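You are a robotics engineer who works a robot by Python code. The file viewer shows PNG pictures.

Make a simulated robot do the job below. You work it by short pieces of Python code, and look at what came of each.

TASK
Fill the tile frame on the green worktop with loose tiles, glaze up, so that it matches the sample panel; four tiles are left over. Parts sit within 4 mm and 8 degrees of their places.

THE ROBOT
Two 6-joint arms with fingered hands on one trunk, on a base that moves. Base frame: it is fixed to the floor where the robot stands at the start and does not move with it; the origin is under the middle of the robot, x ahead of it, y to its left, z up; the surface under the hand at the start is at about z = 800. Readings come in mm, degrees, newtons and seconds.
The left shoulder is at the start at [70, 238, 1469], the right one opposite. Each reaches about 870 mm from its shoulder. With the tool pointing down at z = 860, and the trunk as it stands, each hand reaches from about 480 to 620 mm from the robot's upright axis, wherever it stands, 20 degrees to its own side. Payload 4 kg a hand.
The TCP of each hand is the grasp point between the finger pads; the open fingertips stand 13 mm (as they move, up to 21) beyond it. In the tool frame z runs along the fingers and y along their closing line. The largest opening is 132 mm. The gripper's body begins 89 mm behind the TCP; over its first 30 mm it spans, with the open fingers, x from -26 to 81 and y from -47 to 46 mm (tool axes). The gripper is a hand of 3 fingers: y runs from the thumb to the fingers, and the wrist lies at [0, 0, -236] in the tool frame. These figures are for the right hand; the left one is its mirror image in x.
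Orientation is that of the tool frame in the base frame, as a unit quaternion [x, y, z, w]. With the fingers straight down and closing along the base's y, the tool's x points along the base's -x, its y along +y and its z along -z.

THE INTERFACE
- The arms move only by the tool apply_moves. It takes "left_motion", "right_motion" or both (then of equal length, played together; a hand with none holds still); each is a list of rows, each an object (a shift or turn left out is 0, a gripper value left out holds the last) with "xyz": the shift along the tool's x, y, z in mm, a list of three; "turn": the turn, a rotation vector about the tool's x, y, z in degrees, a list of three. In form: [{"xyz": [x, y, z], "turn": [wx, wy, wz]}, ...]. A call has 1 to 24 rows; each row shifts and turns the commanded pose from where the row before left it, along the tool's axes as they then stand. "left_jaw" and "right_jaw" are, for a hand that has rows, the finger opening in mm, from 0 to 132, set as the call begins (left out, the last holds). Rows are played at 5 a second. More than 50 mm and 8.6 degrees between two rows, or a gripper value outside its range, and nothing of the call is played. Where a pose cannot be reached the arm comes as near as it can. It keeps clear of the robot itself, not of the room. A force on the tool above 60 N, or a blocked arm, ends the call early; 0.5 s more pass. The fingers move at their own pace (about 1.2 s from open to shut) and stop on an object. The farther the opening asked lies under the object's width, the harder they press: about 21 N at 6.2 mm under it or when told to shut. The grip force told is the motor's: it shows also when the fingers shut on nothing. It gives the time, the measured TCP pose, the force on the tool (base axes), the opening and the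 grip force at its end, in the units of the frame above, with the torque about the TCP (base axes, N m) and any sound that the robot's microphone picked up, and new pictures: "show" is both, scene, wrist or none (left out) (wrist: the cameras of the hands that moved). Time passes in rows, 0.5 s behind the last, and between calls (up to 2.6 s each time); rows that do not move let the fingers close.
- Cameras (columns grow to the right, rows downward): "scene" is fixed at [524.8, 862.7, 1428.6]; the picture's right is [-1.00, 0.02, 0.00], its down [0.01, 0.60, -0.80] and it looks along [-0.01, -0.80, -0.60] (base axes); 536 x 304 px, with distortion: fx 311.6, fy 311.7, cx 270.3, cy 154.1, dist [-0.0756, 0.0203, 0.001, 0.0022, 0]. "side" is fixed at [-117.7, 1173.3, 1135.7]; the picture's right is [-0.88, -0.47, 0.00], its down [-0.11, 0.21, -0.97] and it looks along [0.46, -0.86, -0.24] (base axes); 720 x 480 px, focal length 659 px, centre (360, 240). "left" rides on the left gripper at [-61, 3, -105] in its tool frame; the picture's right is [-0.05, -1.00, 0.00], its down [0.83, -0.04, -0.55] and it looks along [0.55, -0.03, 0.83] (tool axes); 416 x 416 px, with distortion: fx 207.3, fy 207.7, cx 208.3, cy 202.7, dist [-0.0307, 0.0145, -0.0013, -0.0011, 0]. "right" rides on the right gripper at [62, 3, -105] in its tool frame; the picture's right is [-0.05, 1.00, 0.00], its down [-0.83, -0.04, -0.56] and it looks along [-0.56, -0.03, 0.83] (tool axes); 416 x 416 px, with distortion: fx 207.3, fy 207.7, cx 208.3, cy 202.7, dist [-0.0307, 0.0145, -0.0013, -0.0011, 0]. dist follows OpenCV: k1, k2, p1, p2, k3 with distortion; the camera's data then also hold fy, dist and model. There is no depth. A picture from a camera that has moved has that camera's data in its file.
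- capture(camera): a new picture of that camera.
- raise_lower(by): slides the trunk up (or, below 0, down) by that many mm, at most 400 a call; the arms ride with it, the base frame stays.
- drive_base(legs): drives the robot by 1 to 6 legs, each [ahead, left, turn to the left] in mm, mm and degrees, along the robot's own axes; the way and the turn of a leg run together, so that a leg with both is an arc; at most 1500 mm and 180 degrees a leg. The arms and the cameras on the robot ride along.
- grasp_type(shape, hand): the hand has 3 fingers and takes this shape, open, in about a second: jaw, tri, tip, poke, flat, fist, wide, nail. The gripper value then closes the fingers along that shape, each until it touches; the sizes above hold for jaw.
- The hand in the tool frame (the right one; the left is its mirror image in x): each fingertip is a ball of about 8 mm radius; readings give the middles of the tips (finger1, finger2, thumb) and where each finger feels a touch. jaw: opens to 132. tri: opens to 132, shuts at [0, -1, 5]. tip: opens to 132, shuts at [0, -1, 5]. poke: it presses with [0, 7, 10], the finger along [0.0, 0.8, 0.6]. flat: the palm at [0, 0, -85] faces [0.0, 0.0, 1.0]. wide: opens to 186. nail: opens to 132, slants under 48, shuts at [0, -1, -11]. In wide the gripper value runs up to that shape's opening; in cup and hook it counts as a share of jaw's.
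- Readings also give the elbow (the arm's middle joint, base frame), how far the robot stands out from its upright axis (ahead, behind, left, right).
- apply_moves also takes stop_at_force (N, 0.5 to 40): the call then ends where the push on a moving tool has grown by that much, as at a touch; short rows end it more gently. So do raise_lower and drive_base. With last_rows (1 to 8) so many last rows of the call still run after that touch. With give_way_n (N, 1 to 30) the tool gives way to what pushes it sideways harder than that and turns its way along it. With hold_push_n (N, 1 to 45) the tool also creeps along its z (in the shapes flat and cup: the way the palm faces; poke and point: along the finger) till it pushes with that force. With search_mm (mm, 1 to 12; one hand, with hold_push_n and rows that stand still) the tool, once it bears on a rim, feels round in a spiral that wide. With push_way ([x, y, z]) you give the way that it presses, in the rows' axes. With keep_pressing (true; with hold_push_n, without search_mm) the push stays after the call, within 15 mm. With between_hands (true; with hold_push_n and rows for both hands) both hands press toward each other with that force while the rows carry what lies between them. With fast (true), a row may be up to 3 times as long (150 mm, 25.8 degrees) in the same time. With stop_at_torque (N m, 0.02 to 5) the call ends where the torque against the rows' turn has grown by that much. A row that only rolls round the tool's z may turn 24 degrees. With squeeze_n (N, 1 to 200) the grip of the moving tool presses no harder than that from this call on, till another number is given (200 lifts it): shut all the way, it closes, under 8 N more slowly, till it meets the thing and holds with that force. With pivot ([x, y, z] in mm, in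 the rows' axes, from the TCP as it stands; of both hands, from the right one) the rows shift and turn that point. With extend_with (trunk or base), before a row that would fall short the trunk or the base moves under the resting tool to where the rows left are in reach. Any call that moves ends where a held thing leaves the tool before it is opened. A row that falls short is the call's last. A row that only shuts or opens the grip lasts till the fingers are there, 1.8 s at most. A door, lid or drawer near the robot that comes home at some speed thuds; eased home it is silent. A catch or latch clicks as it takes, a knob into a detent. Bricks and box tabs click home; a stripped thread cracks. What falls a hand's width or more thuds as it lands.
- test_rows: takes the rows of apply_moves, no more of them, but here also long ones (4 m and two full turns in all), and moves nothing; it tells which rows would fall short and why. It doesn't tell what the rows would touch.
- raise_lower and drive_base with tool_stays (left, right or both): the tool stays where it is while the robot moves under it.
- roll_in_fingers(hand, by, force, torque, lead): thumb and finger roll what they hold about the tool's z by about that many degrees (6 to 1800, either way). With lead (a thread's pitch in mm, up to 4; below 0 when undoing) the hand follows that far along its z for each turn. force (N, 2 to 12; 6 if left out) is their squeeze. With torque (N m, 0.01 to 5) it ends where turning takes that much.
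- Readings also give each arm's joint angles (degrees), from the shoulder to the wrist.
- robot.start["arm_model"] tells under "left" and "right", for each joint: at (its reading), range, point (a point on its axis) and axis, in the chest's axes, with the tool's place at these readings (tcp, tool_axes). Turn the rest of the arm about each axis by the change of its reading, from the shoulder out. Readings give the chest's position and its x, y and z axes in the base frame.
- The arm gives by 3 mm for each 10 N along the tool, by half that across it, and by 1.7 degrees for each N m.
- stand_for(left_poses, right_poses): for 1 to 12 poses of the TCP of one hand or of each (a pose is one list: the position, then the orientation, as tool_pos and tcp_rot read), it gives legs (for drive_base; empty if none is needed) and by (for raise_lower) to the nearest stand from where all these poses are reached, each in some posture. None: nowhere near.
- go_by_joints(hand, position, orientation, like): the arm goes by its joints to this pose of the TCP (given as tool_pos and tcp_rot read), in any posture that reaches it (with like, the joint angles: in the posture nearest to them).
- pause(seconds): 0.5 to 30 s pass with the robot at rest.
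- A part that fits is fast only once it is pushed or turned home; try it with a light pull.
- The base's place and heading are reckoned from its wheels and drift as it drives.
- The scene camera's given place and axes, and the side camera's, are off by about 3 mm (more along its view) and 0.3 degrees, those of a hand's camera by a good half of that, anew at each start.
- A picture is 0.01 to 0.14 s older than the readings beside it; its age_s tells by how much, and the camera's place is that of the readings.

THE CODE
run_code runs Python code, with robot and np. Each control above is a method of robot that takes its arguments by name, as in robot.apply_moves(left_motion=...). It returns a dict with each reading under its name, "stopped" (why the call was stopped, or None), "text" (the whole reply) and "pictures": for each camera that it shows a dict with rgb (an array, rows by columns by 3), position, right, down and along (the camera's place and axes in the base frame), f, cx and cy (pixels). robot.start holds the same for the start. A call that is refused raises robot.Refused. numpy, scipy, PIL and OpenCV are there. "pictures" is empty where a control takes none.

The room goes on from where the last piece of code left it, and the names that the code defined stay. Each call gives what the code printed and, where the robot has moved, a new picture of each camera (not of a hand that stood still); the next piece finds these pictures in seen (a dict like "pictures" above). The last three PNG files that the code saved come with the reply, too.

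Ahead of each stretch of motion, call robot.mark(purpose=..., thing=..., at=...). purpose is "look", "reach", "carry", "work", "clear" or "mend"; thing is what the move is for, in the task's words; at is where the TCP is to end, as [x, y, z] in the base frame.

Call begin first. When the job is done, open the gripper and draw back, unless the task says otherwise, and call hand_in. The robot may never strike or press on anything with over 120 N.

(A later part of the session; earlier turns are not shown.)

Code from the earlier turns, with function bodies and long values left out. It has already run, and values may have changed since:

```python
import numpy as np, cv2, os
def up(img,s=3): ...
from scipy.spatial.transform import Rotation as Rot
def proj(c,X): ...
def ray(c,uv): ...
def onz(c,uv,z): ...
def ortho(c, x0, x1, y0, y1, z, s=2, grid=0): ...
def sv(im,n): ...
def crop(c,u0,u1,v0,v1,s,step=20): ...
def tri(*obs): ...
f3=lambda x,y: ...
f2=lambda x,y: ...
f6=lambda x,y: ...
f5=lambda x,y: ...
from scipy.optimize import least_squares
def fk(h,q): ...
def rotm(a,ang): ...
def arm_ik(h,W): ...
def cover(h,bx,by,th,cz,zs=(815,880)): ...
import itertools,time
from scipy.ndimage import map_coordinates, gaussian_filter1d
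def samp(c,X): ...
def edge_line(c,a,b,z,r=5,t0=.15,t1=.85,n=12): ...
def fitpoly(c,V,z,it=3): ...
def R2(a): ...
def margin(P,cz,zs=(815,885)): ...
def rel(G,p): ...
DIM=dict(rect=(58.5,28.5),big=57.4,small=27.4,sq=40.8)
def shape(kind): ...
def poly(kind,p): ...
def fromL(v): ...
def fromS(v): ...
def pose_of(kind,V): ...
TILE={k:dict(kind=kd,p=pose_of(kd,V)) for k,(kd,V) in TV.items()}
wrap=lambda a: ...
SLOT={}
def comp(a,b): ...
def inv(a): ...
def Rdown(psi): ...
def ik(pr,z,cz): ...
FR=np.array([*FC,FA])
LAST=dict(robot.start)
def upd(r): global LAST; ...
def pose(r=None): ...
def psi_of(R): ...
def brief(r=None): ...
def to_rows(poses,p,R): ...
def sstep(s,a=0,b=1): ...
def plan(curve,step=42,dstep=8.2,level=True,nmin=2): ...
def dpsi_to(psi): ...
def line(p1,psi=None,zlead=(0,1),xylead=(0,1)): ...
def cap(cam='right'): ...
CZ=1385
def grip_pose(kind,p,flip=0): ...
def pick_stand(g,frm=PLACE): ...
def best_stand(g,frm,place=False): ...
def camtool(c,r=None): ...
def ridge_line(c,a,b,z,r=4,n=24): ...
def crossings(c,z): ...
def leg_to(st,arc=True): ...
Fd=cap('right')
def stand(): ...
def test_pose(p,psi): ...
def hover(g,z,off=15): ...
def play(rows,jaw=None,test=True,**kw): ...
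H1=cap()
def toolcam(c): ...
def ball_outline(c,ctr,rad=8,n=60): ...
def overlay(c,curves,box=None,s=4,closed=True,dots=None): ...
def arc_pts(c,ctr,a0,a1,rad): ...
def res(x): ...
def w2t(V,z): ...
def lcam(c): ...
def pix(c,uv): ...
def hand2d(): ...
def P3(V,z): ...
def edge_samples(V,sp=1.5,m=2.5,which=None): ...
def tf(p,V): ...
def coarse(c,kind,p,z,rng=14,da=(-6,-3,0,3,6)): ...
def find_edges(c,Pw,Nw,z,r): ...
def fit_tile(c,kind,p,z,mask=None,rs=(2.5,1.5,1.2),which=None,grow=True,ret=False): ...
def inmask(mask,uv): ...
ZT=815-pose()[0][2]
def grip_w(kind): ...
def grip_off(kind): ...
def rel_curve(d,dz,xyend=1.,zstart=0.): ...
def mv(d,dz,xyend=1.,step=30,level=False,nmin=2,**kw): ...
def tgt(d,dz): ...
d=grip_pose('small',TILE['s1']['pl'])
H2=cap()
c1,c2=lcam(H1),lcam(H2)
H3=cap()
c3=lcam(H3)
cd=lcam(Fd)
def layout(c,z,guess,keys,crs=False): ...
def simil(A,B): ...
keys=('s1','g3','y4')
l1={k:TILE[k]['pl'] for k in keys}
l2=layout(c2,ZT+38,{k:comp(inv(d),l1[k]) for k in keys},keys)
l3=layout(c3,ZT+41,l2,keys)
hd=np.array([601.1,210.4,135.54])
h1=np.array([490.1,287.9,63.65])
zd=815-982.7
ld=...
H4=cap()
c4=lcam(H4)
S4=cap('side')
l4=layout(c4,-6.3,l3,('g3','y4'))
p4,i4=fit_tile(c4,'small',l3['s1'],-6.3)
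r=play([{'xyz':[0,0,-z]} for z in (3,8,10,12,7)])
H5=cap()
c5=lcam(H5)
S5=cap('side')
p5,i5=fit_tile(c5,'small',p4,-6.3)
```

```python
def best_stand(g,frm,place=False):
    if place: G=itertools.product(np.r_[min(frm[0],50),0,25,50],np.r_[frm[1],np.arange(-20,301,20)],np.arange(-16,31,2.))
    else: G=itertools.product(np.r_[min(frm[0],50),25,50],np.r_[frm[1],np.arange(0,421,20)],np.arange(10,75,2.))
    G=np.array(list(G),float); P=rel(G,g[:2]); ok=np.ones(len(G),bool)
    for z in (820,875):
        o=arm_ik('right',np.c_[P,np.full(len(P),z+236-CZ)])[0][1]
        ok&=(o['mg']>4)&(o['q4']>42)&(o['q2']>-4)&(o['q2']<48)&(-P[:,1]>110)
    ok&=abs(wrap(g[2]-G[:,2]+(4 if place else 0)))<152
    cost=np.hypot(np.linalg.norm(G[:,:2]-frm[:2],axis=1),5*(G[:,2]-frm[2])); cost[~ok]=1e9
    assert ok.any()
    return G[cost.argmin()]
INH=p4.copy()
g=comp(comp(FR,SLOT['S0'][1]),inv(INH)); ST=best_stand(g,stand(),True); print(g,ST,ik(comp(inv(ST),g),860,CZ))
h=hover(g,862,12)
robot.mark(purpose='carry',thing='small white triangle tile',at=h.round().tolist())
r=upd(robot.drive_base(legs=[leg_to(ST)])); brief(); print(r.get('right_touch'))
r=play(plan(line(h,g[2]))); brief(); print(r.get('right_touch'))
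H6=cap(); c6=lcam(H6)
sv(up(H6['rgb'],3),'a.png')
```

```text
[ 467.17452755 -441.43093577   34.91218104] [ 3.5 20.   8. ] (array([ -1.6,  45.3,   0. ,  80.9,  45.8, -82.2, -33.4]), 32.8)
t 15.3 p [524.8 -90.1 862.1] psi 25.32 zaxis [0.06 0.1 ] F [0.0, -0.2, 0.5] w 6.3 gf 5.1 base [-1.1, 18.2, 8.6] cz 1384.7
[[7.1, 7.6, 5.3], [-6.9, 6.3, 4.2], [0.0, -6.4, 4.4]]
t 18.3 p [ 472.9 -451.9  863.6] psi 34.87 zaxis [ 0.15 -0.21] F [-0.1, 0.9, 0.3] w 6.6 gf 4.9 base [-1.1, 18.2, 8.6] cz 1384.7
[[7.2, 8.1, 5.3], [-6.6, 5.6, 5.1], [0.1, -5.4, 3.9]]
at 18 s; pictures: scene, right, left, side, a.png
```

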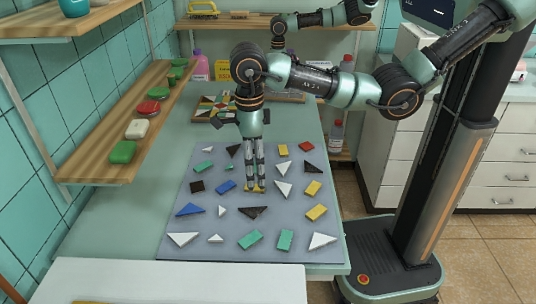

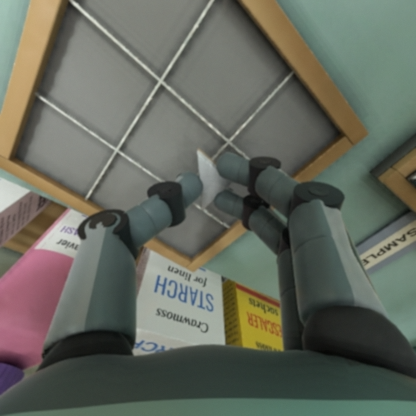

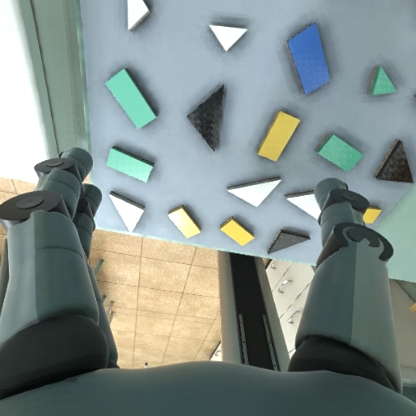

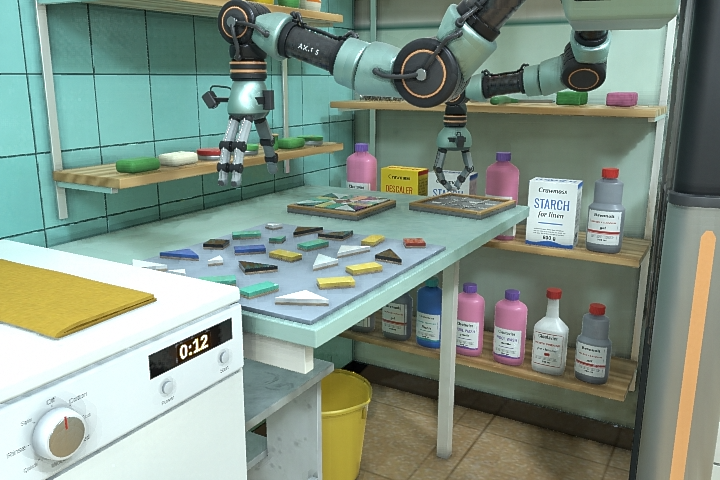

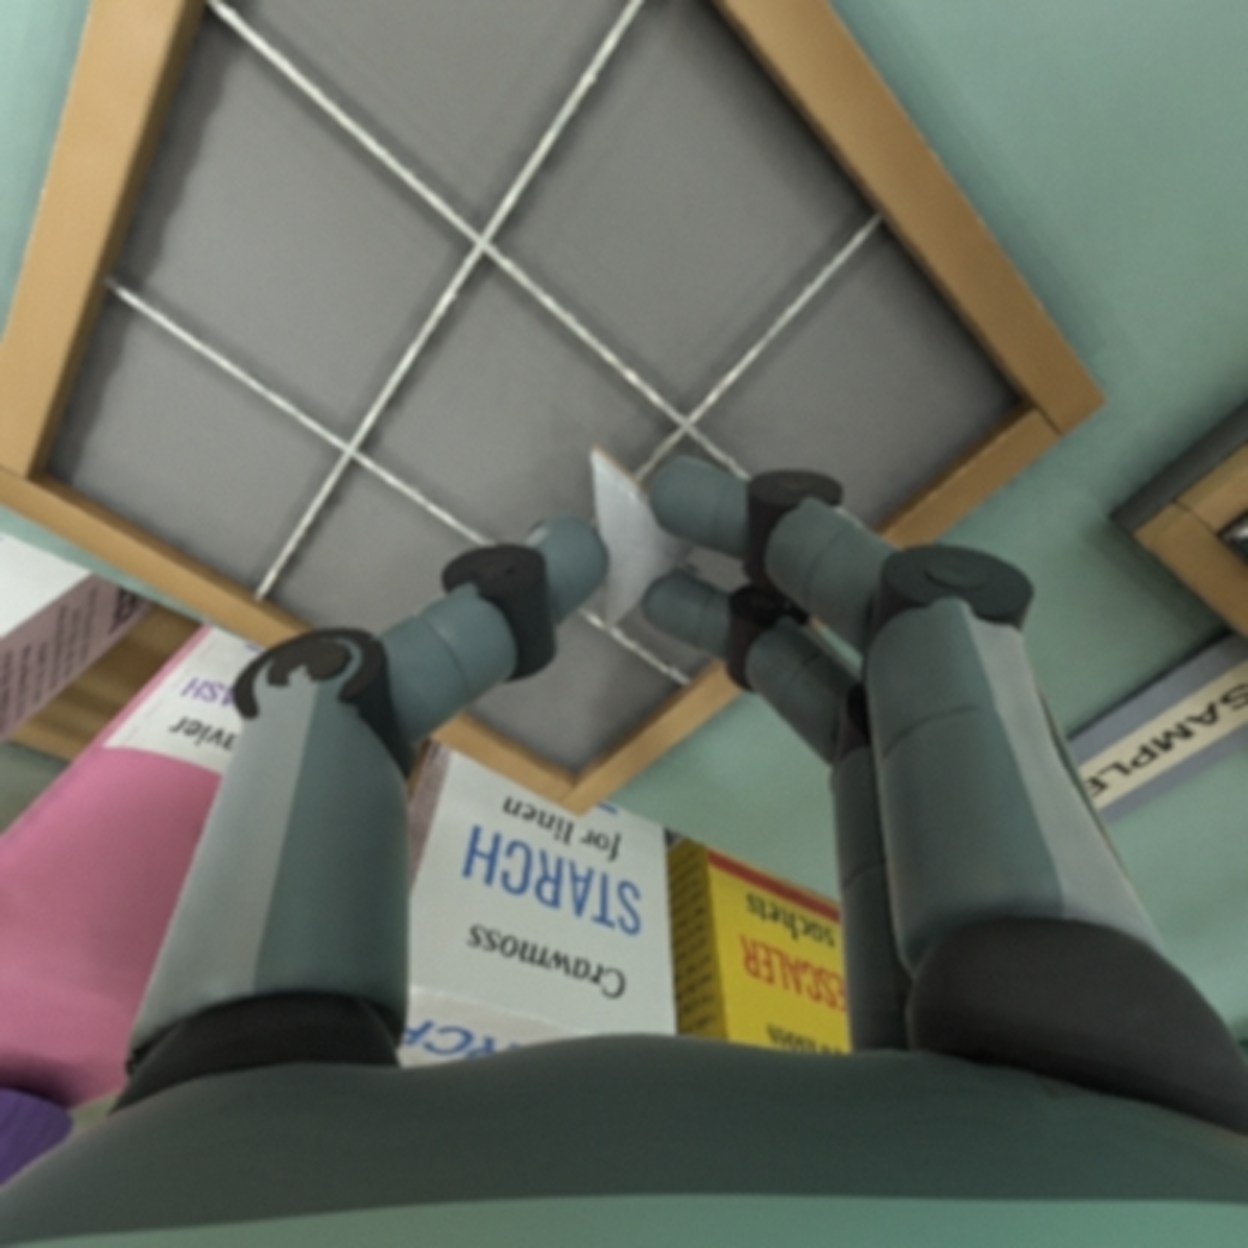

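```python
def finger_mask(c,r=None,grow=1.5):
    r=r or LAST; tcx=toolcam(c); m=np.zeros((416,416),np.uint8); m[338:]=1
    for i,t in enumerate(r['right_fingertips']):
        t=np.array(t,float); sg=1 if i<2 else -1; a=abs(t[1]); k=np.clip((a-10)/64,0,1)
        if i<2: ch=[(t,8.5),(np.array([t[0],a+19*(1-k)-1*k,t[2]-14-8*k]),11.5),(np.array([t[0],29+.42*a,-39-2*k]),13.5),(np.array([t[0],35,-92]),15)]
        else: ch=[(t,9.5),(np.array([0,-(a+11*(1-k)-1*k),t[2]-21-3*k]),13),(np.array([0,-(28+.42*a),-41]),14),(np.array([0,-35,-92]),15)]
        for (p,r0),(q,r1) in zip(ch[:-1],ch[1:]):
            o=np.vstack([ball_outline(tcx,p+(q-p)*s,r0+(r1-r0)*s*s+grow) for s in (0,)]+[ball_outline(tcx,q,r1+grow)]); o=np.clip(o,-2000,2000)
            if p is t:
                cv2.fillConvexPoly(m,cv2.convexHull(np.vstack([ball_outline(tcx,p,r0+grow),ball_outline(tcx,q,r0+grow)]).round().astype(np.int32)),1)
            else: cv2.fillConvexPoly(m,cv2.convexHull(o.round().astype(np.int32)),1)
    return m
def prism_mask(m,c,V,z0,z1,grow=1.5):
    ctr=V.mean(0); o=np.vstack([proj(c,P3(V,z)) for z in (z0,z1)]); mm=np.zeros_like(m); cv2.fillConvexPoly(mm,cv2.convexHull(np.clip(o,-3000,3000).round().astype(np.int32)),1)
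    k=int(2*round(grow*1.5)+1); return m|cv2.dilate(mm,np.ones((k,k),np.uint8))
FD=dict(pit=60.6,inn=91.3,out=103.5,h=5.5)
def frame_samples(fd):
    P=[];N=[];Z=[];T=[]
    for i in range(4):
        Rr=R2(90*i); t=np.arange(-86,86.1,2.5); tr=t[abs(abs(t)-fd['pit']/2)>3.5]; to=np.arange(-99,99.1,2.5)
        for off,tt,z,ty in ((fd['pit']/2,tr,0,0),(fd['inn'],t,fd['h'],1),(fd['out'],to,fd['h'],2),(fd['inn'],t,0,3)):
            P.append(np.c_[np.full(len(tt),off),tt]@Rr.T); N.append(np.tile(Rr[:,0],(len(tt),1))); Z.append(np.full(len(tt),z)); T.append(np.full(len(tt),ty))
    return np.vstack(P),np.vstack(N),np.concatenate(Z),np.concatenate(T)
def find_ridges(c,Pw,Nw,z,r):
    s=np.arange(-r-2,r+2.01,.1); uv=proj(c,P3(Pw[:,None]+s[None,:,None]*Nw[:,None],z)); col=pix(c,uv).mean(-1)
    gq=(gaussian_filter1d(col,5,axis=1,mode='nearest')-gaussian_filter1d(col,14,axis=1,mode='nearest'))[:,20:-20]; s=s[20:-20]; k=gq.argmax(1)
    return s[k],gq.max(1),(k>0)&(k<len(s)-1)&(uv.min((1,2))>2)&(uv.max((1,2))<413)
def frame_obs(c,p,zf,mask,r,fd):
    P,N,Z,T=frame_samples(fd); Pw=tf(p,P); Nw=N@R2(p[2]).T; X=np.c_[Pw,Z+zf]; cp=c['position']
    ok=((X-cp)@c['along']>20); ok&=~inmask(mask,proj(c,X)); d=np.zeros(len(P)); side=((cp[:2]-Pw)*Nw).sum(1)/(cp[2]-zf)  # >0: camera outside of that edge
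    i=T==0; d[i],gq,o=find_ridges(c,Pw[i],Nw[i],zf,r); ok[i]&=o&(gq>5)
    i=T>0; d[i],gq,o,_=find_edges(c,Pw[i],Nw[i],(Z+zf)[i],r); ok[i]&=o&(gq>7)
    ok&=~((T==1)&(side<-.02)&(side>-.45)); ok&=~((T==3)&(side>-.45)); ok&=~((T==2)&(side>-.02))
    uv=proj(c,np.c_[Pw+d[:,None]*Nw,Z+zf]); return ray(c,uv[ok]),N[ok],T[ok],uv[ok]
def frame_res(c,obs,p,zf,tilt,fd):
    rr,N,T,_=obs; Rm=Rot.from_euler('z',p[2],degrees=True).as_matrix()@np.eye(3); Rm=Rot.from_rotvec(np.radians([tilt[0],tilt[1],0])).as_matrix()@Rm
    o=Rm.T@(c['position']-[p[0],p[1],zf]); dd=rr@Rm; z=np.array([0,fd['h'],fd['h'],0])[T]; X=o+dd*((z-o[2])/dd[:,2])[:,None]
    return (X[:,:2]*N).sum(1)-np.array([fd['pit']/2,fd['inn'],fd['out'],fd['inn']])[T]
def coarse_frame(c,p,zf,mask,rng=16):
    P,N,Z,T=frame_samples(FD); i=T==0; P,N=P[i],N[i]; best=(-1e9,None); sh=np.array(list(itertools.product(np.arange(-rng,rng+.1,1.),repeat=2)))
    gimg=c['rgb'].astype(np.float32).mean(-1); gimg=cv2.GaussianBlur(gimg,(0,0),1)-cv2.GaussianBlur(gimg,(0,0),3.5); gimg[mask>0]=0; gimg=np.clip(gimg,-10,15)
    for a in (-3,-2,-1,0,1,2,3):
        q=np.array(p)+[0,0,a]; uv=proj(c,P3(tf(q,P)[None]+sh[:,None],zf)); sc=map_coordinates(gimg,[uv[...,1],uv[...,0]],order=1).sum(1)
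        if sc.max()>best[0]: best=(sc.max(),q+[*sh[sc.argmax()],0])
    return best[1]
m6=prism_mask(finger_mask(H6),c6,poly('small',INH),-6.3,-16.3)
zf=811-pose()[0][2]; pf=coarse_frame(c6,comp(inv(hand2d()),FR),zf,m6); print(pf,comp(inv(hand2d()),FR))
x=np.r_[pf,zf,0,0,FD['inn'],FD['out'],FD['h']]
for r in (3,2,1.5):
    fd=dict(FD,inn=x[6],out=x[7],h=x[8]); obs=frame_obs(c6,x[:3],x[3],m6,r,fd)
    s=least_squares(lambda x:frame_res(c6,obs,x[:3],x[3],x[4:6],dict(FD,inn=x[6],out=x[7],h=x[8])),x,loss='cauchy',f_scale=.25); x=s.x
    print(x.round(2),[(int((obs[2]==t).sum()),round(float(np.median(abs(s.fun[obs[2]==t]))),2)) for t in range(4)])
cc=dict(c6); cc['rgb']=(c6['rgb']*(1-.35*m6[...,None])).astype(np.uint8)
sv(overlay(cc,[],None,3,dots=obs[3]),'a.png')
sv(ortho(c6,-130,110,-90,110,x[3],5,10),'b.png')
```

```text
[-28.10917409  10.85710876 -43.97231348] [-26.10917409  11.85710876 -43.97231348]
[-2.7150e+01  1.1610e+01 -4.3800e+01 -4.7730e+01  1.7000e-01  5.0000e-02
  9.0160e+01  1.0231e+02  3.4400e+00] [(177, 0.05), (120, 0.08), (145, 0.11), (73, 1.8)]
[-27.18  11.43 -43.88 -47.81  -0.16   0.37  91.65 103.72   1.14] [(177, 0.1), (122, 0.19), (146, 0.17), (62, 0.31)]
[-27.16  11.4  -43.86 -47.67  -0.29   0.44  91.87 103.95   0.52] [(175, 0.12), (123, 0.18), (148, 0.19), (96, 0.21)]
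at 18 s; pictures: a.png, b.png
```

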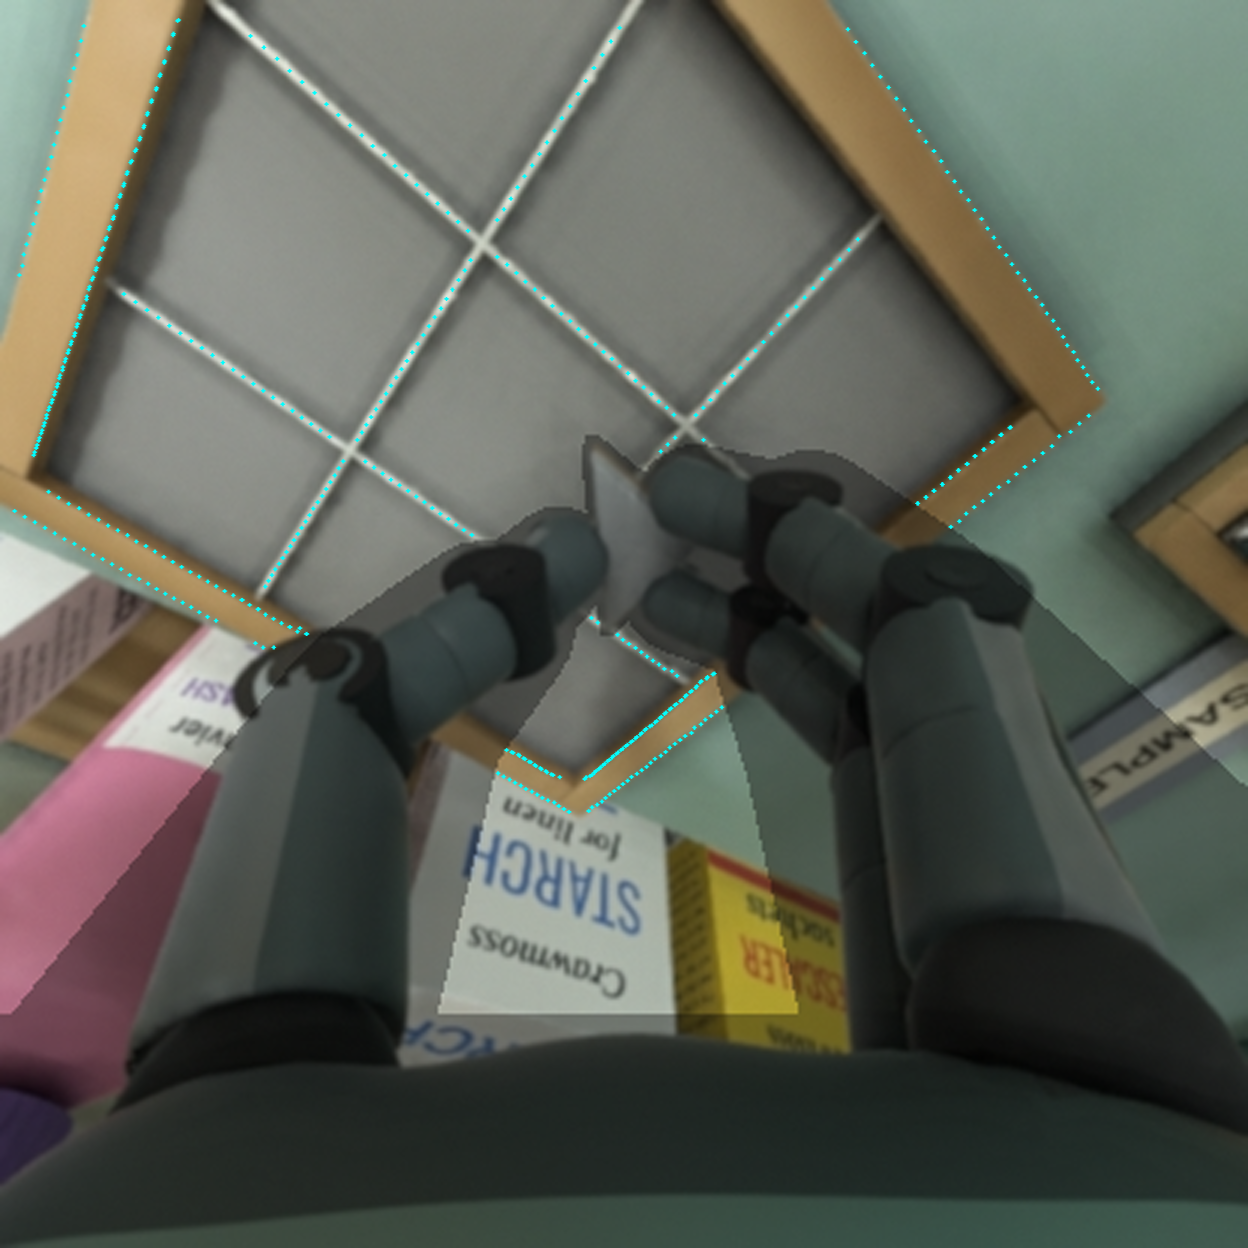

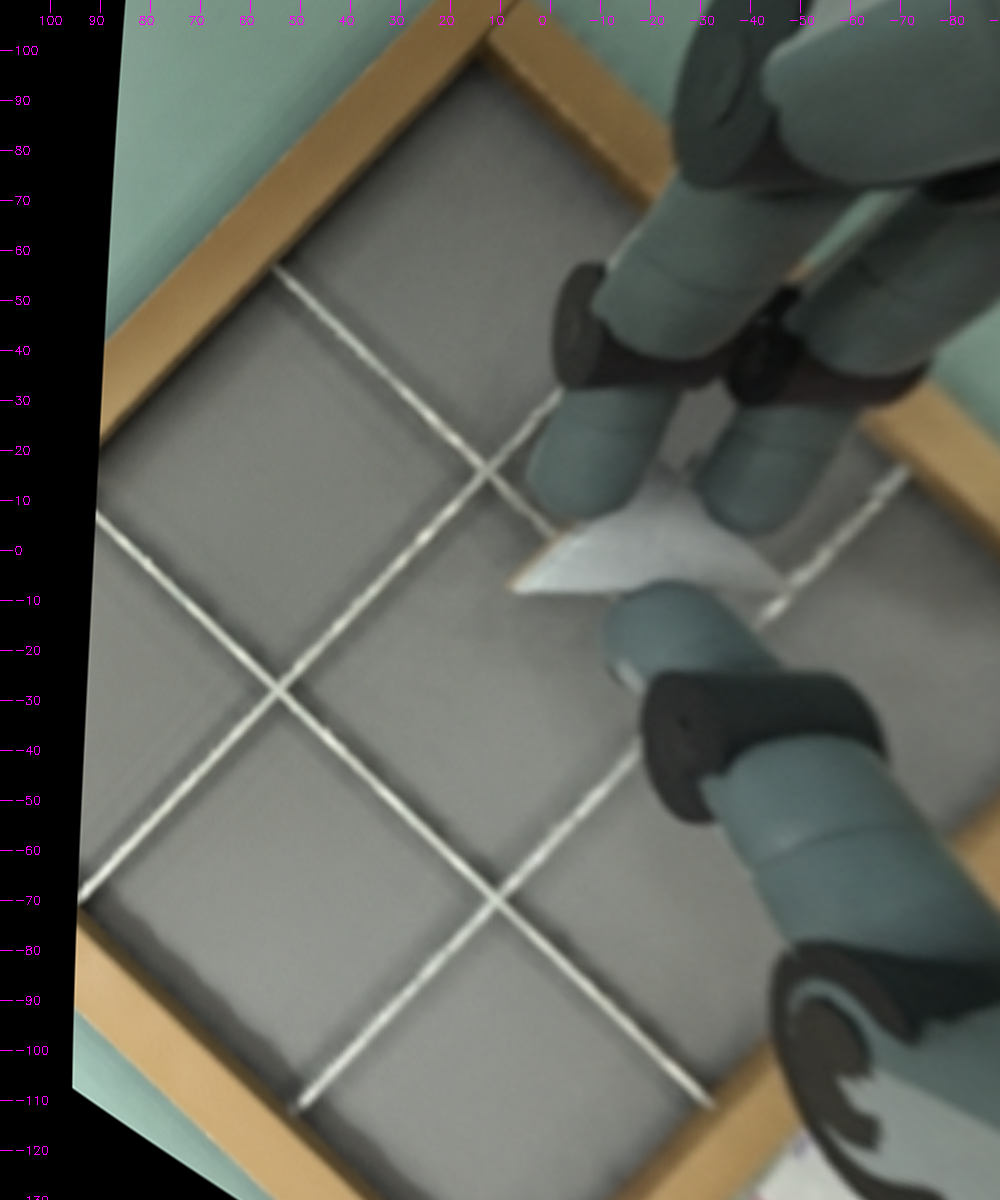

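```python
pf=np.array([-27.15,11.6,-43.8]); zf=-47.73
cams=comp(inv(pf),(*c6['position'][:2],0)); print('camera over frame coords',cams[:2],c6['position'][2]-zf)
def profile(c,pf,z,i,off,t0,t1,w=7):
    Rr=R2(90*i); s=np.arange(-w,w+.01,.1); t=np.arange(t0,t1,.5)
    Q=np.stack(np.meshgrid(off+s,t,indexing='xy'),-1)@Rr.T; return s,pix(c,proj(c,P3(tf(pf,Q),z))).mean(0)
ims=[]
for (i,off,t0,t1,w) in [(0,30.3,35,85,7),(1,30.3,-25,25,7),(1,30.3,35,80,7),(2,30.3,-25,25,7),(2,30.3,35,80,7),(3,30.3,-85,-35,7),(3,30.3,-25,-5,7),(2,97,40,85,14),(3,97,-85,-40,14),(1,97,-85,-40,14)]:
    s,pr=profile(c6,pf,zf,i,off,t0,t1,w); ob=((cams[:2]@R2(90*i)[:,0])-off)/(c6['position'][2]-zf)
    im=np.full((200,560,3),255,np.uint8); im[:40]=cv2.resize(np.clip(pr,0,255)[None].astype(np.uint8),(560,40))
    for k in range(-w,w+1): cv2.line(im,(int((k+w)/(2*w)*559),40),(int((k+w)/(2*w)*559),200),(0,0,0) if k==0 else (215,215,215),1)
    for k,col in enumerate([(255,0,0),(0,160,0),(0,0,255)]): cv2.polylines(im,[np.c_[(s+w)/(2*w)*559,199-pr[:,k]*.7].astype(np.int32)],False,col,1)
    cv2.putText(im,f'{i} {off} {t0}..{t1} cam side {ob:.2f}',(5,55),0,.5,(0,0,0),1); ims.append(im)
sv(np.vstack([np.hstack(ims[i:i+2]) for i in range(0,10,2)]),'a.png')
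sv(crop(c6,0,140,60,215,8,10),'b.png')
```

```text
camera over frame coords [-12.46756916  56.80128016] 154.05384193749202
at 18 s; pictures: a.png, b.png
```

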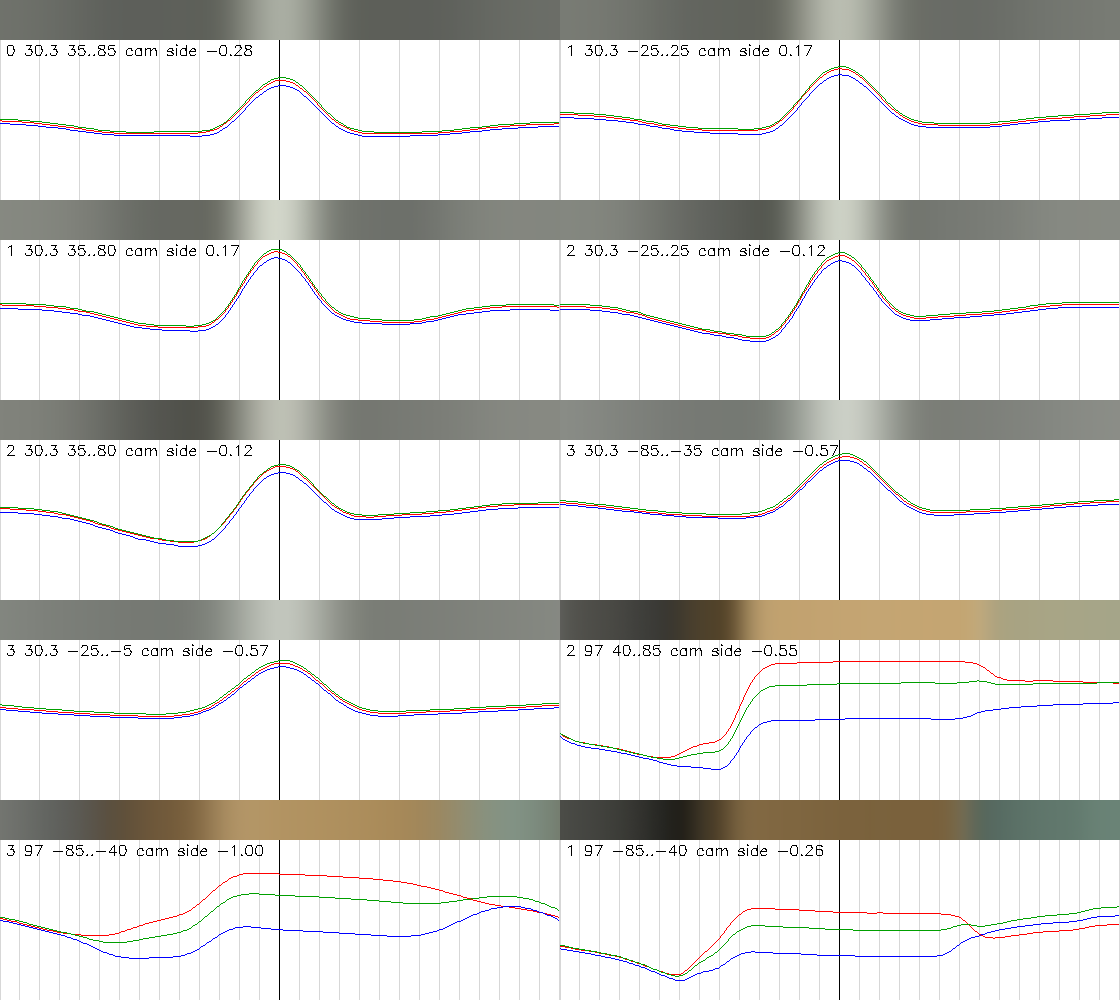

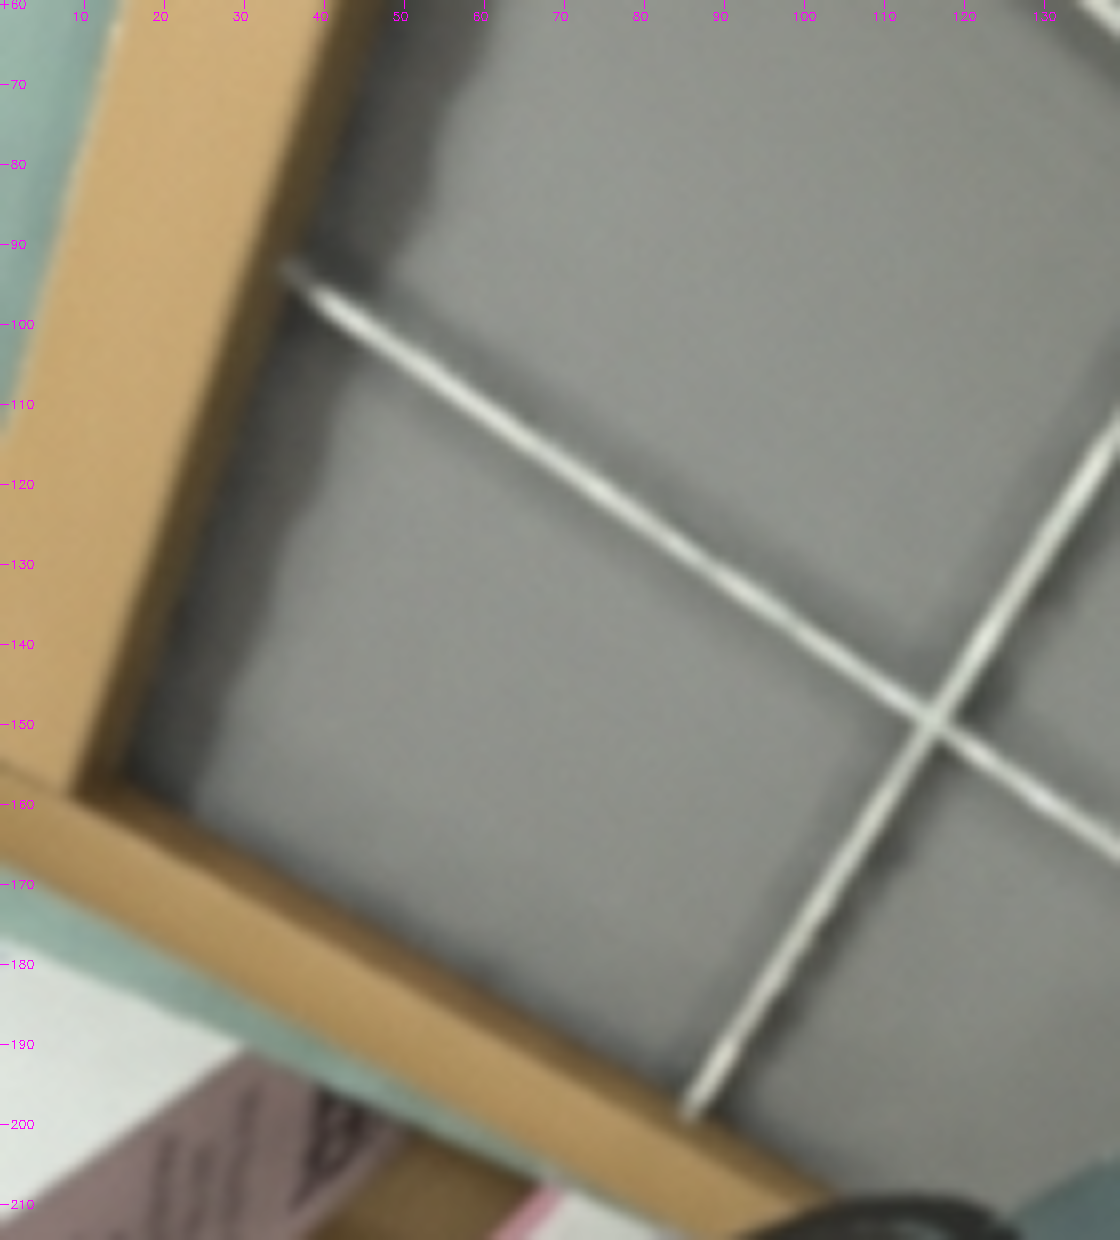

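```python
FD.update(inn=90.2,out=102.3,h=3.4)
def frame_obs(c,p,zf,mask,r,fd):
    P,N,Z,T=frame_samples(fd); k=T<3; P,N,Z,T=P[k],N[k],Z[k],T[k]; Pw=tf(p,P); Nw=N@R2(p[2]).T; X=np.c_[Pw,Z+zf]; cp=c['position']
    ok=((X-cp)@c['along']>20); ok&=~inmask(mask,proj(c,X)); d=np.zeros(len(P)); side=((cp[:2]-Pw)*Nw).sum(1)/(cp[2]-zf)
    i=T==0; d[i],gq,o=find_ridges(c,Pw[i],Nw[i],zf,r); ok[i]&=o&(gq>5)
    i=T>0; d[i],gq,o,_=find_edges(c,Pw[i],Nw[i],(Z+zf)[i],r); ok[i]&=o&(gq>7)
    ok&=~((T==1)&(side<-.02)&(side>-.4)); ok&=~((T==2)&(side>-.02))
    uv=proj(c,np.c_[Pw+d[:,None]*Nw,Z+zf]); return ray(c,uv[ok]),N[ok],T[ok],uv[ok]
def fit_frame(c,p,zf,mask,rs=(2.5,1.5,1.2),tilt0=(0,0),wt=1.,zw=0.):
    x=np.r_[p,zf,tilt0]
    for r in rs:
        obs=frame_obs(c,x[:3],x[3],mask,r,FD)
        s=least_squares(lambda x:np.r_[frame_res(c,obs,x[:3],x[3],x[4:6],FD),wt*(x[4:6]-tilt0),zw*(x[3]-zf)],x,loss='cauchy',f_scale=.25); x=s.x
    e=s.fun[:-3]; return x,obs,[(int((obs[2]==t).sum()),round(float(np.median(abs(e[obs[2]==t]))),2)) for t in range(3) if (obs[2]==t).any()]
x6,obs,inf=fit_frame(c6,pf,zf,m6); print(x6.round(2),inf)
mf=finger_mask(H6,grow=.5)
p6,i6=fit_tile(c6,'small',INH,-6.3,mask=mf); print(p6,i6,INH)
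def slot_pose(k):
    kd,p=SLOT[k]; return p
for i in range(4):
    a=29.0-DIM['small']/3-0.2; SLOT[f'S{i}']=('small',np.r_[R2(90*i)@[a,a],wrap(45+90*i)])
d=comp(comp(x6[:3],SLOT['S0'][1]),inv(INH)); print(d)
robot.mark(purpose='carry',thing='small white triangle tile',at=tgt(d,-33))
r=mv(d,-27,xyend=.8,step=13); brief()
H7=cap(); c7=lcam(H7); m7=prism_mask(finger_mask(H7),c7,poly('small',INH),-6.3,-16.3)
x7,obs,inf=fit_frame(c7,comp(inv(d),x6[:3]),x6[3]+27,m7); print(x7.round(2),inf,comp(inv(d),x6[:3]))
print('tile in frame',comp(inv(x7[:3]),INH),SLOT['S0'][1])
sv(overlay(c7,[proj(c7,P3(poly('small',INH),z)) for z in (-6.3,-16.3,x7[3])],(100,320,60,260),5,dots=obs[3]),'a.png')
```

```text
[-27.13  11.61 -43.8  -47.71   0.14   0.05] [(177, 0.04), (122, 0.09), (148, 0.1)]
[2.01751664 1.6688951  0.37701849] {'grow': np.float64(0.69), 'n': 23, 'edge': {0: 0.07, 1: 0.02, 2: 0.01}, 'rms': 0.11} [1.11822084 0.50520022 0.98781896]
[-0.43986246 11.68783235  0.21513597]
t 19.5 p [ 466.1 -440.9  835.2] psi 34.87 zaxis [ 0.15 -0.21] F [-0.2, 0.7, -0.3] w 6.6 gf 4.7 base [-1.1, 18.2, 8.6] cz 1384.7
[-2.784e+01 -4.200e-01 -4.381e+01 -1.990e+01  1.500e-01  2.000e-02] [(157, 0.03), (98, 0.13), (119, 0.11)] [-2.66905124e+01  2.57108717e-02 -4.40121810e+01]
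tile in frame [20.26019499 20.71625003 44.79859513] [19.66666667 19.66666667 45.        ]
at 20 s; pictures: scene, right, side, a.png
```

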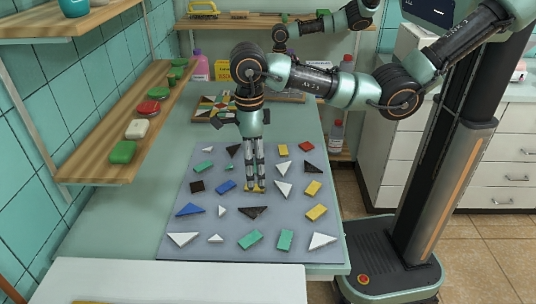

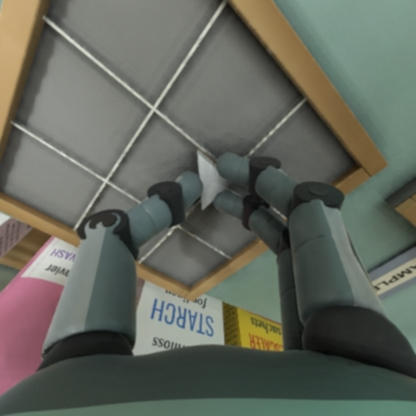

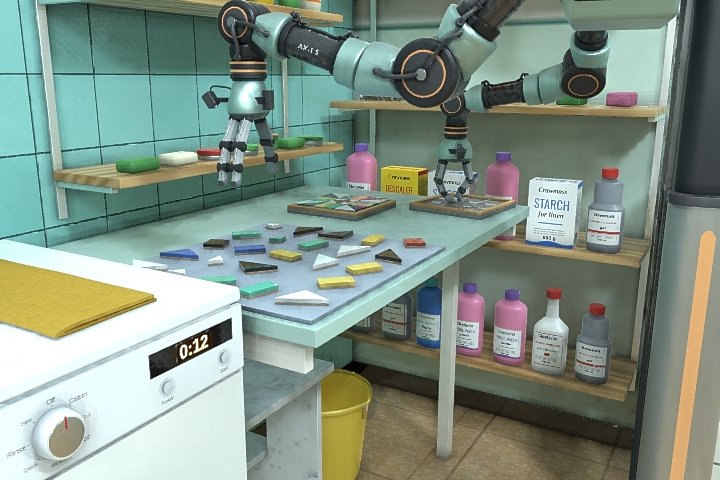

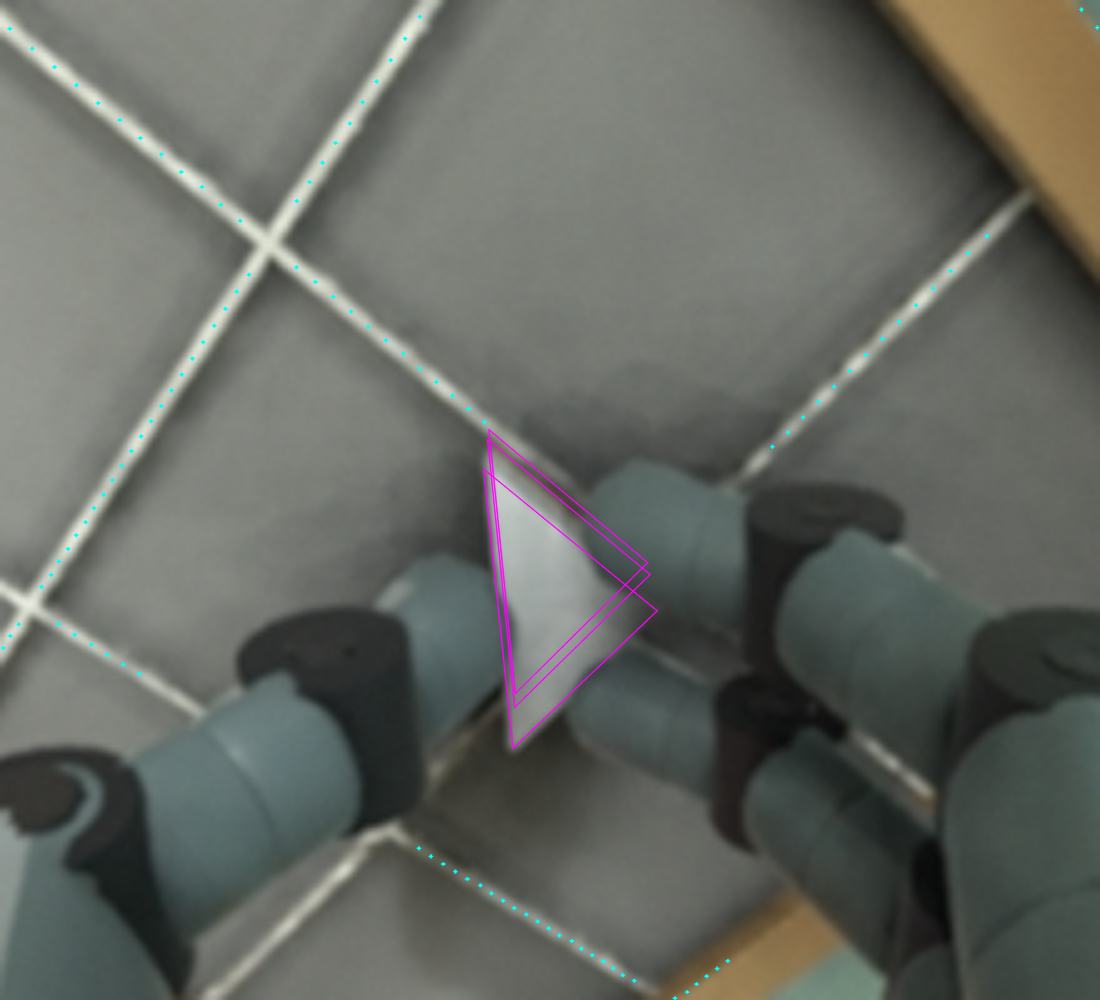

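```python
def lrow(X=0,Y=0,dz=0,a=0): return {'xyz':[float(Y),float(X),float(-dz)],'turn':[0,0,float(-a)]}
d=comp(comp(x7[:3],SLOT['S0'][1]),inv(INH)); print(d)
rows=[lrow(d[0],d[1],-1.5,d[2])]+[lrow(dz=-1.2) for i in range(7)]
r=play(rows,stop_at_force=2); brief()
H8=cap(); c8=lcam(H8)
x8,obs,inf=fit_frame(c8,comp(inv(d),x7[:3]),x7[3]+5,m7); print(x8.round(2),inf)
p8,i8=fit_tile(c8,'small',INH,-6.3,mask=mf,grow=False); print(p8,i8)
print('tile in frame',comp(inv(x8[:3]),INH),SLOT['S0'][1])
sv(overlay(c8,[proj(c8,P3(poly('small',INH),z)) for z in (-6.3,-16.3)],(150,270,120,240),9,dots=obs[3]),'a.png')
```

```text
[-1.15312952 -0.35045135  0.20140487]
STOPPED: stopped in row 8 (right hand): the force on the tool changed by as much as was asked; the commanded pose now lies on the row's line, as far along as the tool got
t 21.6 p [ 466.9 -443.6  828.7] psi 35.38 zaxis [ 0.1  -0.05] F [-0.7, -0.3, 0.2] w 6.6 gf 5.4 base [-1.1, 18.1, 8.6] cz 1384.6
[-2.752e+01  6.300e-01 -4.430e+01 -1.388e+01  5.000e-02  4.000e-02] [(159, 0.02), (85, 0.1), (119, 0.13)]
[0.8214643  0.88767503 0.35886478] {'grow': np.float64(0.0), 'n': 23, 'edge': {0: 1.03, 1: 0.01, 2: -0.02}, 'rms': 0.06}
tile in frame [20.58831215 19.9112002  45.28771869] [19.66666667 19.66666667 45.        ]
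at 22 s; pictures: scene, right, side, a.png
```

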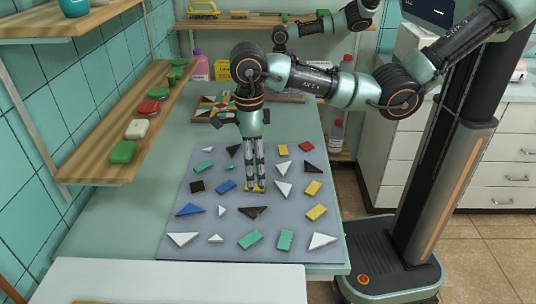

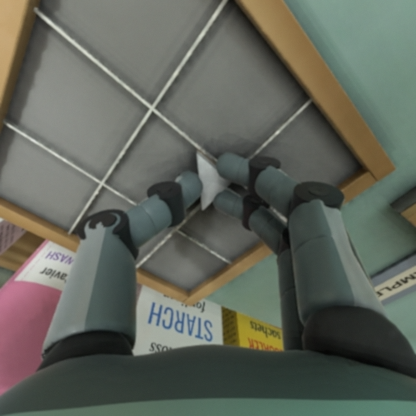

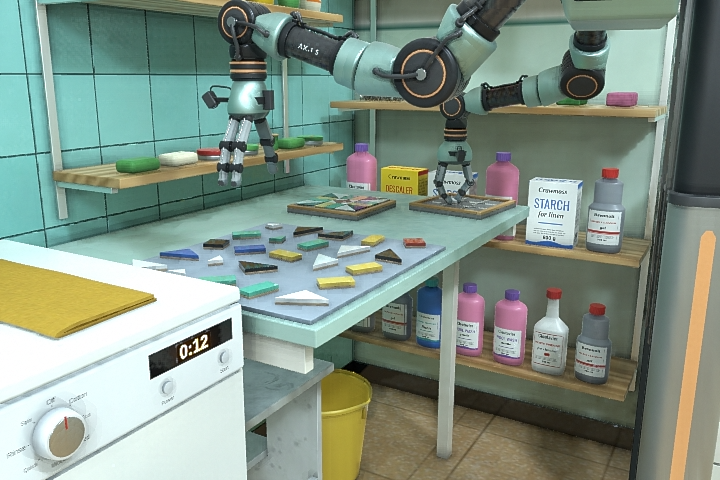

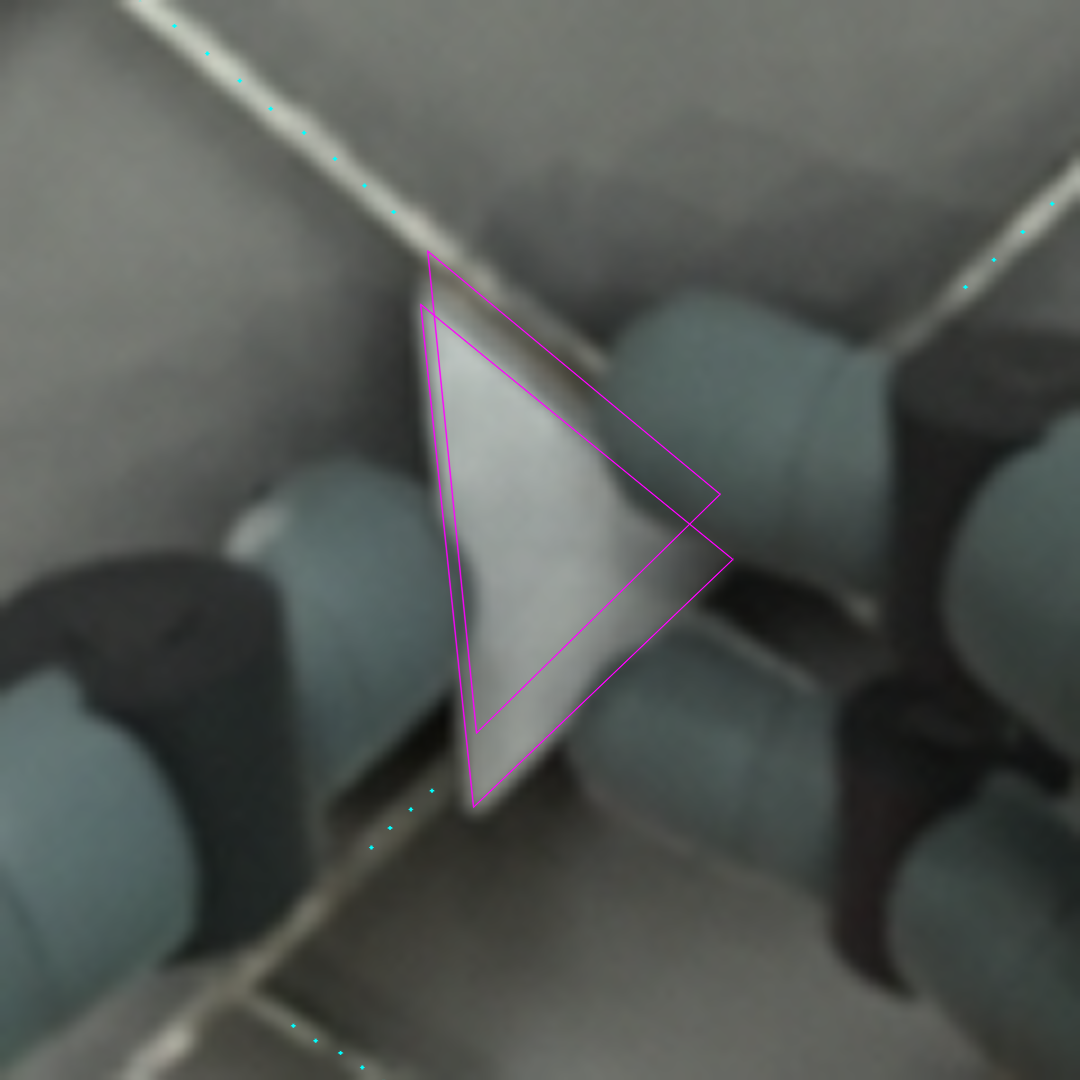

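```python
robot.mark(purpose='clear',thing='small white triangle tile',at=tgt((0,-8),36))
rows=[lrow(),lrow(dz=1),lrow(dz=7),lrow(dz=12,Y=-2),lrow(dz=11,Y=-4),lrow(dz=5,Y=-2)]
r=play(rows,jaw=15); brief(); print(r['right_fingertips'])
H9=cap(); c9=lcam(H9); m9=finger_mask(H9)
pf=comp(inv((0,-8,0)),x8[:3]); zf=x8[3]-36
m9b=prism_mask(m9,c9,poly('small',comp(pf,SLOT['S0'][1])),zf+7.6,zf-2.4,3)
x9,obs,inf=fit_frame(c9,pf,zf,m9b); print(x9.round(2),inf)
for dz in (6.6,7.6,8.6):
    p9,i9=fit_tile(c9,'small',comp(x9[:3],(20.5,20,45.3)),x9[3]+dz,mask=m9); print(dz,comp(inv(x9[:3]),p9),i9)
p9,i9=fit_tile(c9,'small',comp(x9[:3],(20.5,20,45.3)),x9[3]+7.6,mask=m9)
sv(overlay(c9,[proj(c9,P3(poly('small',p9),z)) for z in (x9[3]+7.6,x9[3]-2.4)],(150,270,90,210),9,dots=obs[3]),'a.png')
sv(crop(c9,150,270,90,210,9,10),'b.png')
```

```text
t 23.9 p [ 469.8 -449.2  865.5] psi 35.38 zaxis [ 0.1  -0.05] F [0.4, 0.1, 0.5] w 16.0 gf 0.0 base [-1.1, 18.2, 8.6] cz 1384.7
[[12.0, 14.7, 5.5], [-11.8, 14.9, 5.1], [0.2, -17.3, 4.0]]
[-2.685e+01  7.240e+00 -4.431e+01 -5.052e+01  9.000e-02  3.000e-02] [(167, 0.06), (126, 0.06), (165, 0.09)]
6.6 [19.06935588 20.1439319  45.14172506] {'grow': np.float64(0.31), 'n': 47, 'edge': {0: 0.02, 1: 0.02, 2: -0.0}, 'rms': 0.08}
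7.6 [18.83473177 20.38513613 45.14967835] {'grow': np.float64(0.25), 'n': 47, 'edge': {0: 0.01, 1: 0.02, 2: -0.01}, 'rms': 0.08}
8.6 [18.58257261 20.6599875  45.13878844] {'grow': np.float64(0.2), 'n': 47, 'edge': {0: 0.01, 1: -0.01, 2: -0.01}, 'rms': 0.09}
at 24 s; pictures: scene, right, side, a.png, b.png
```

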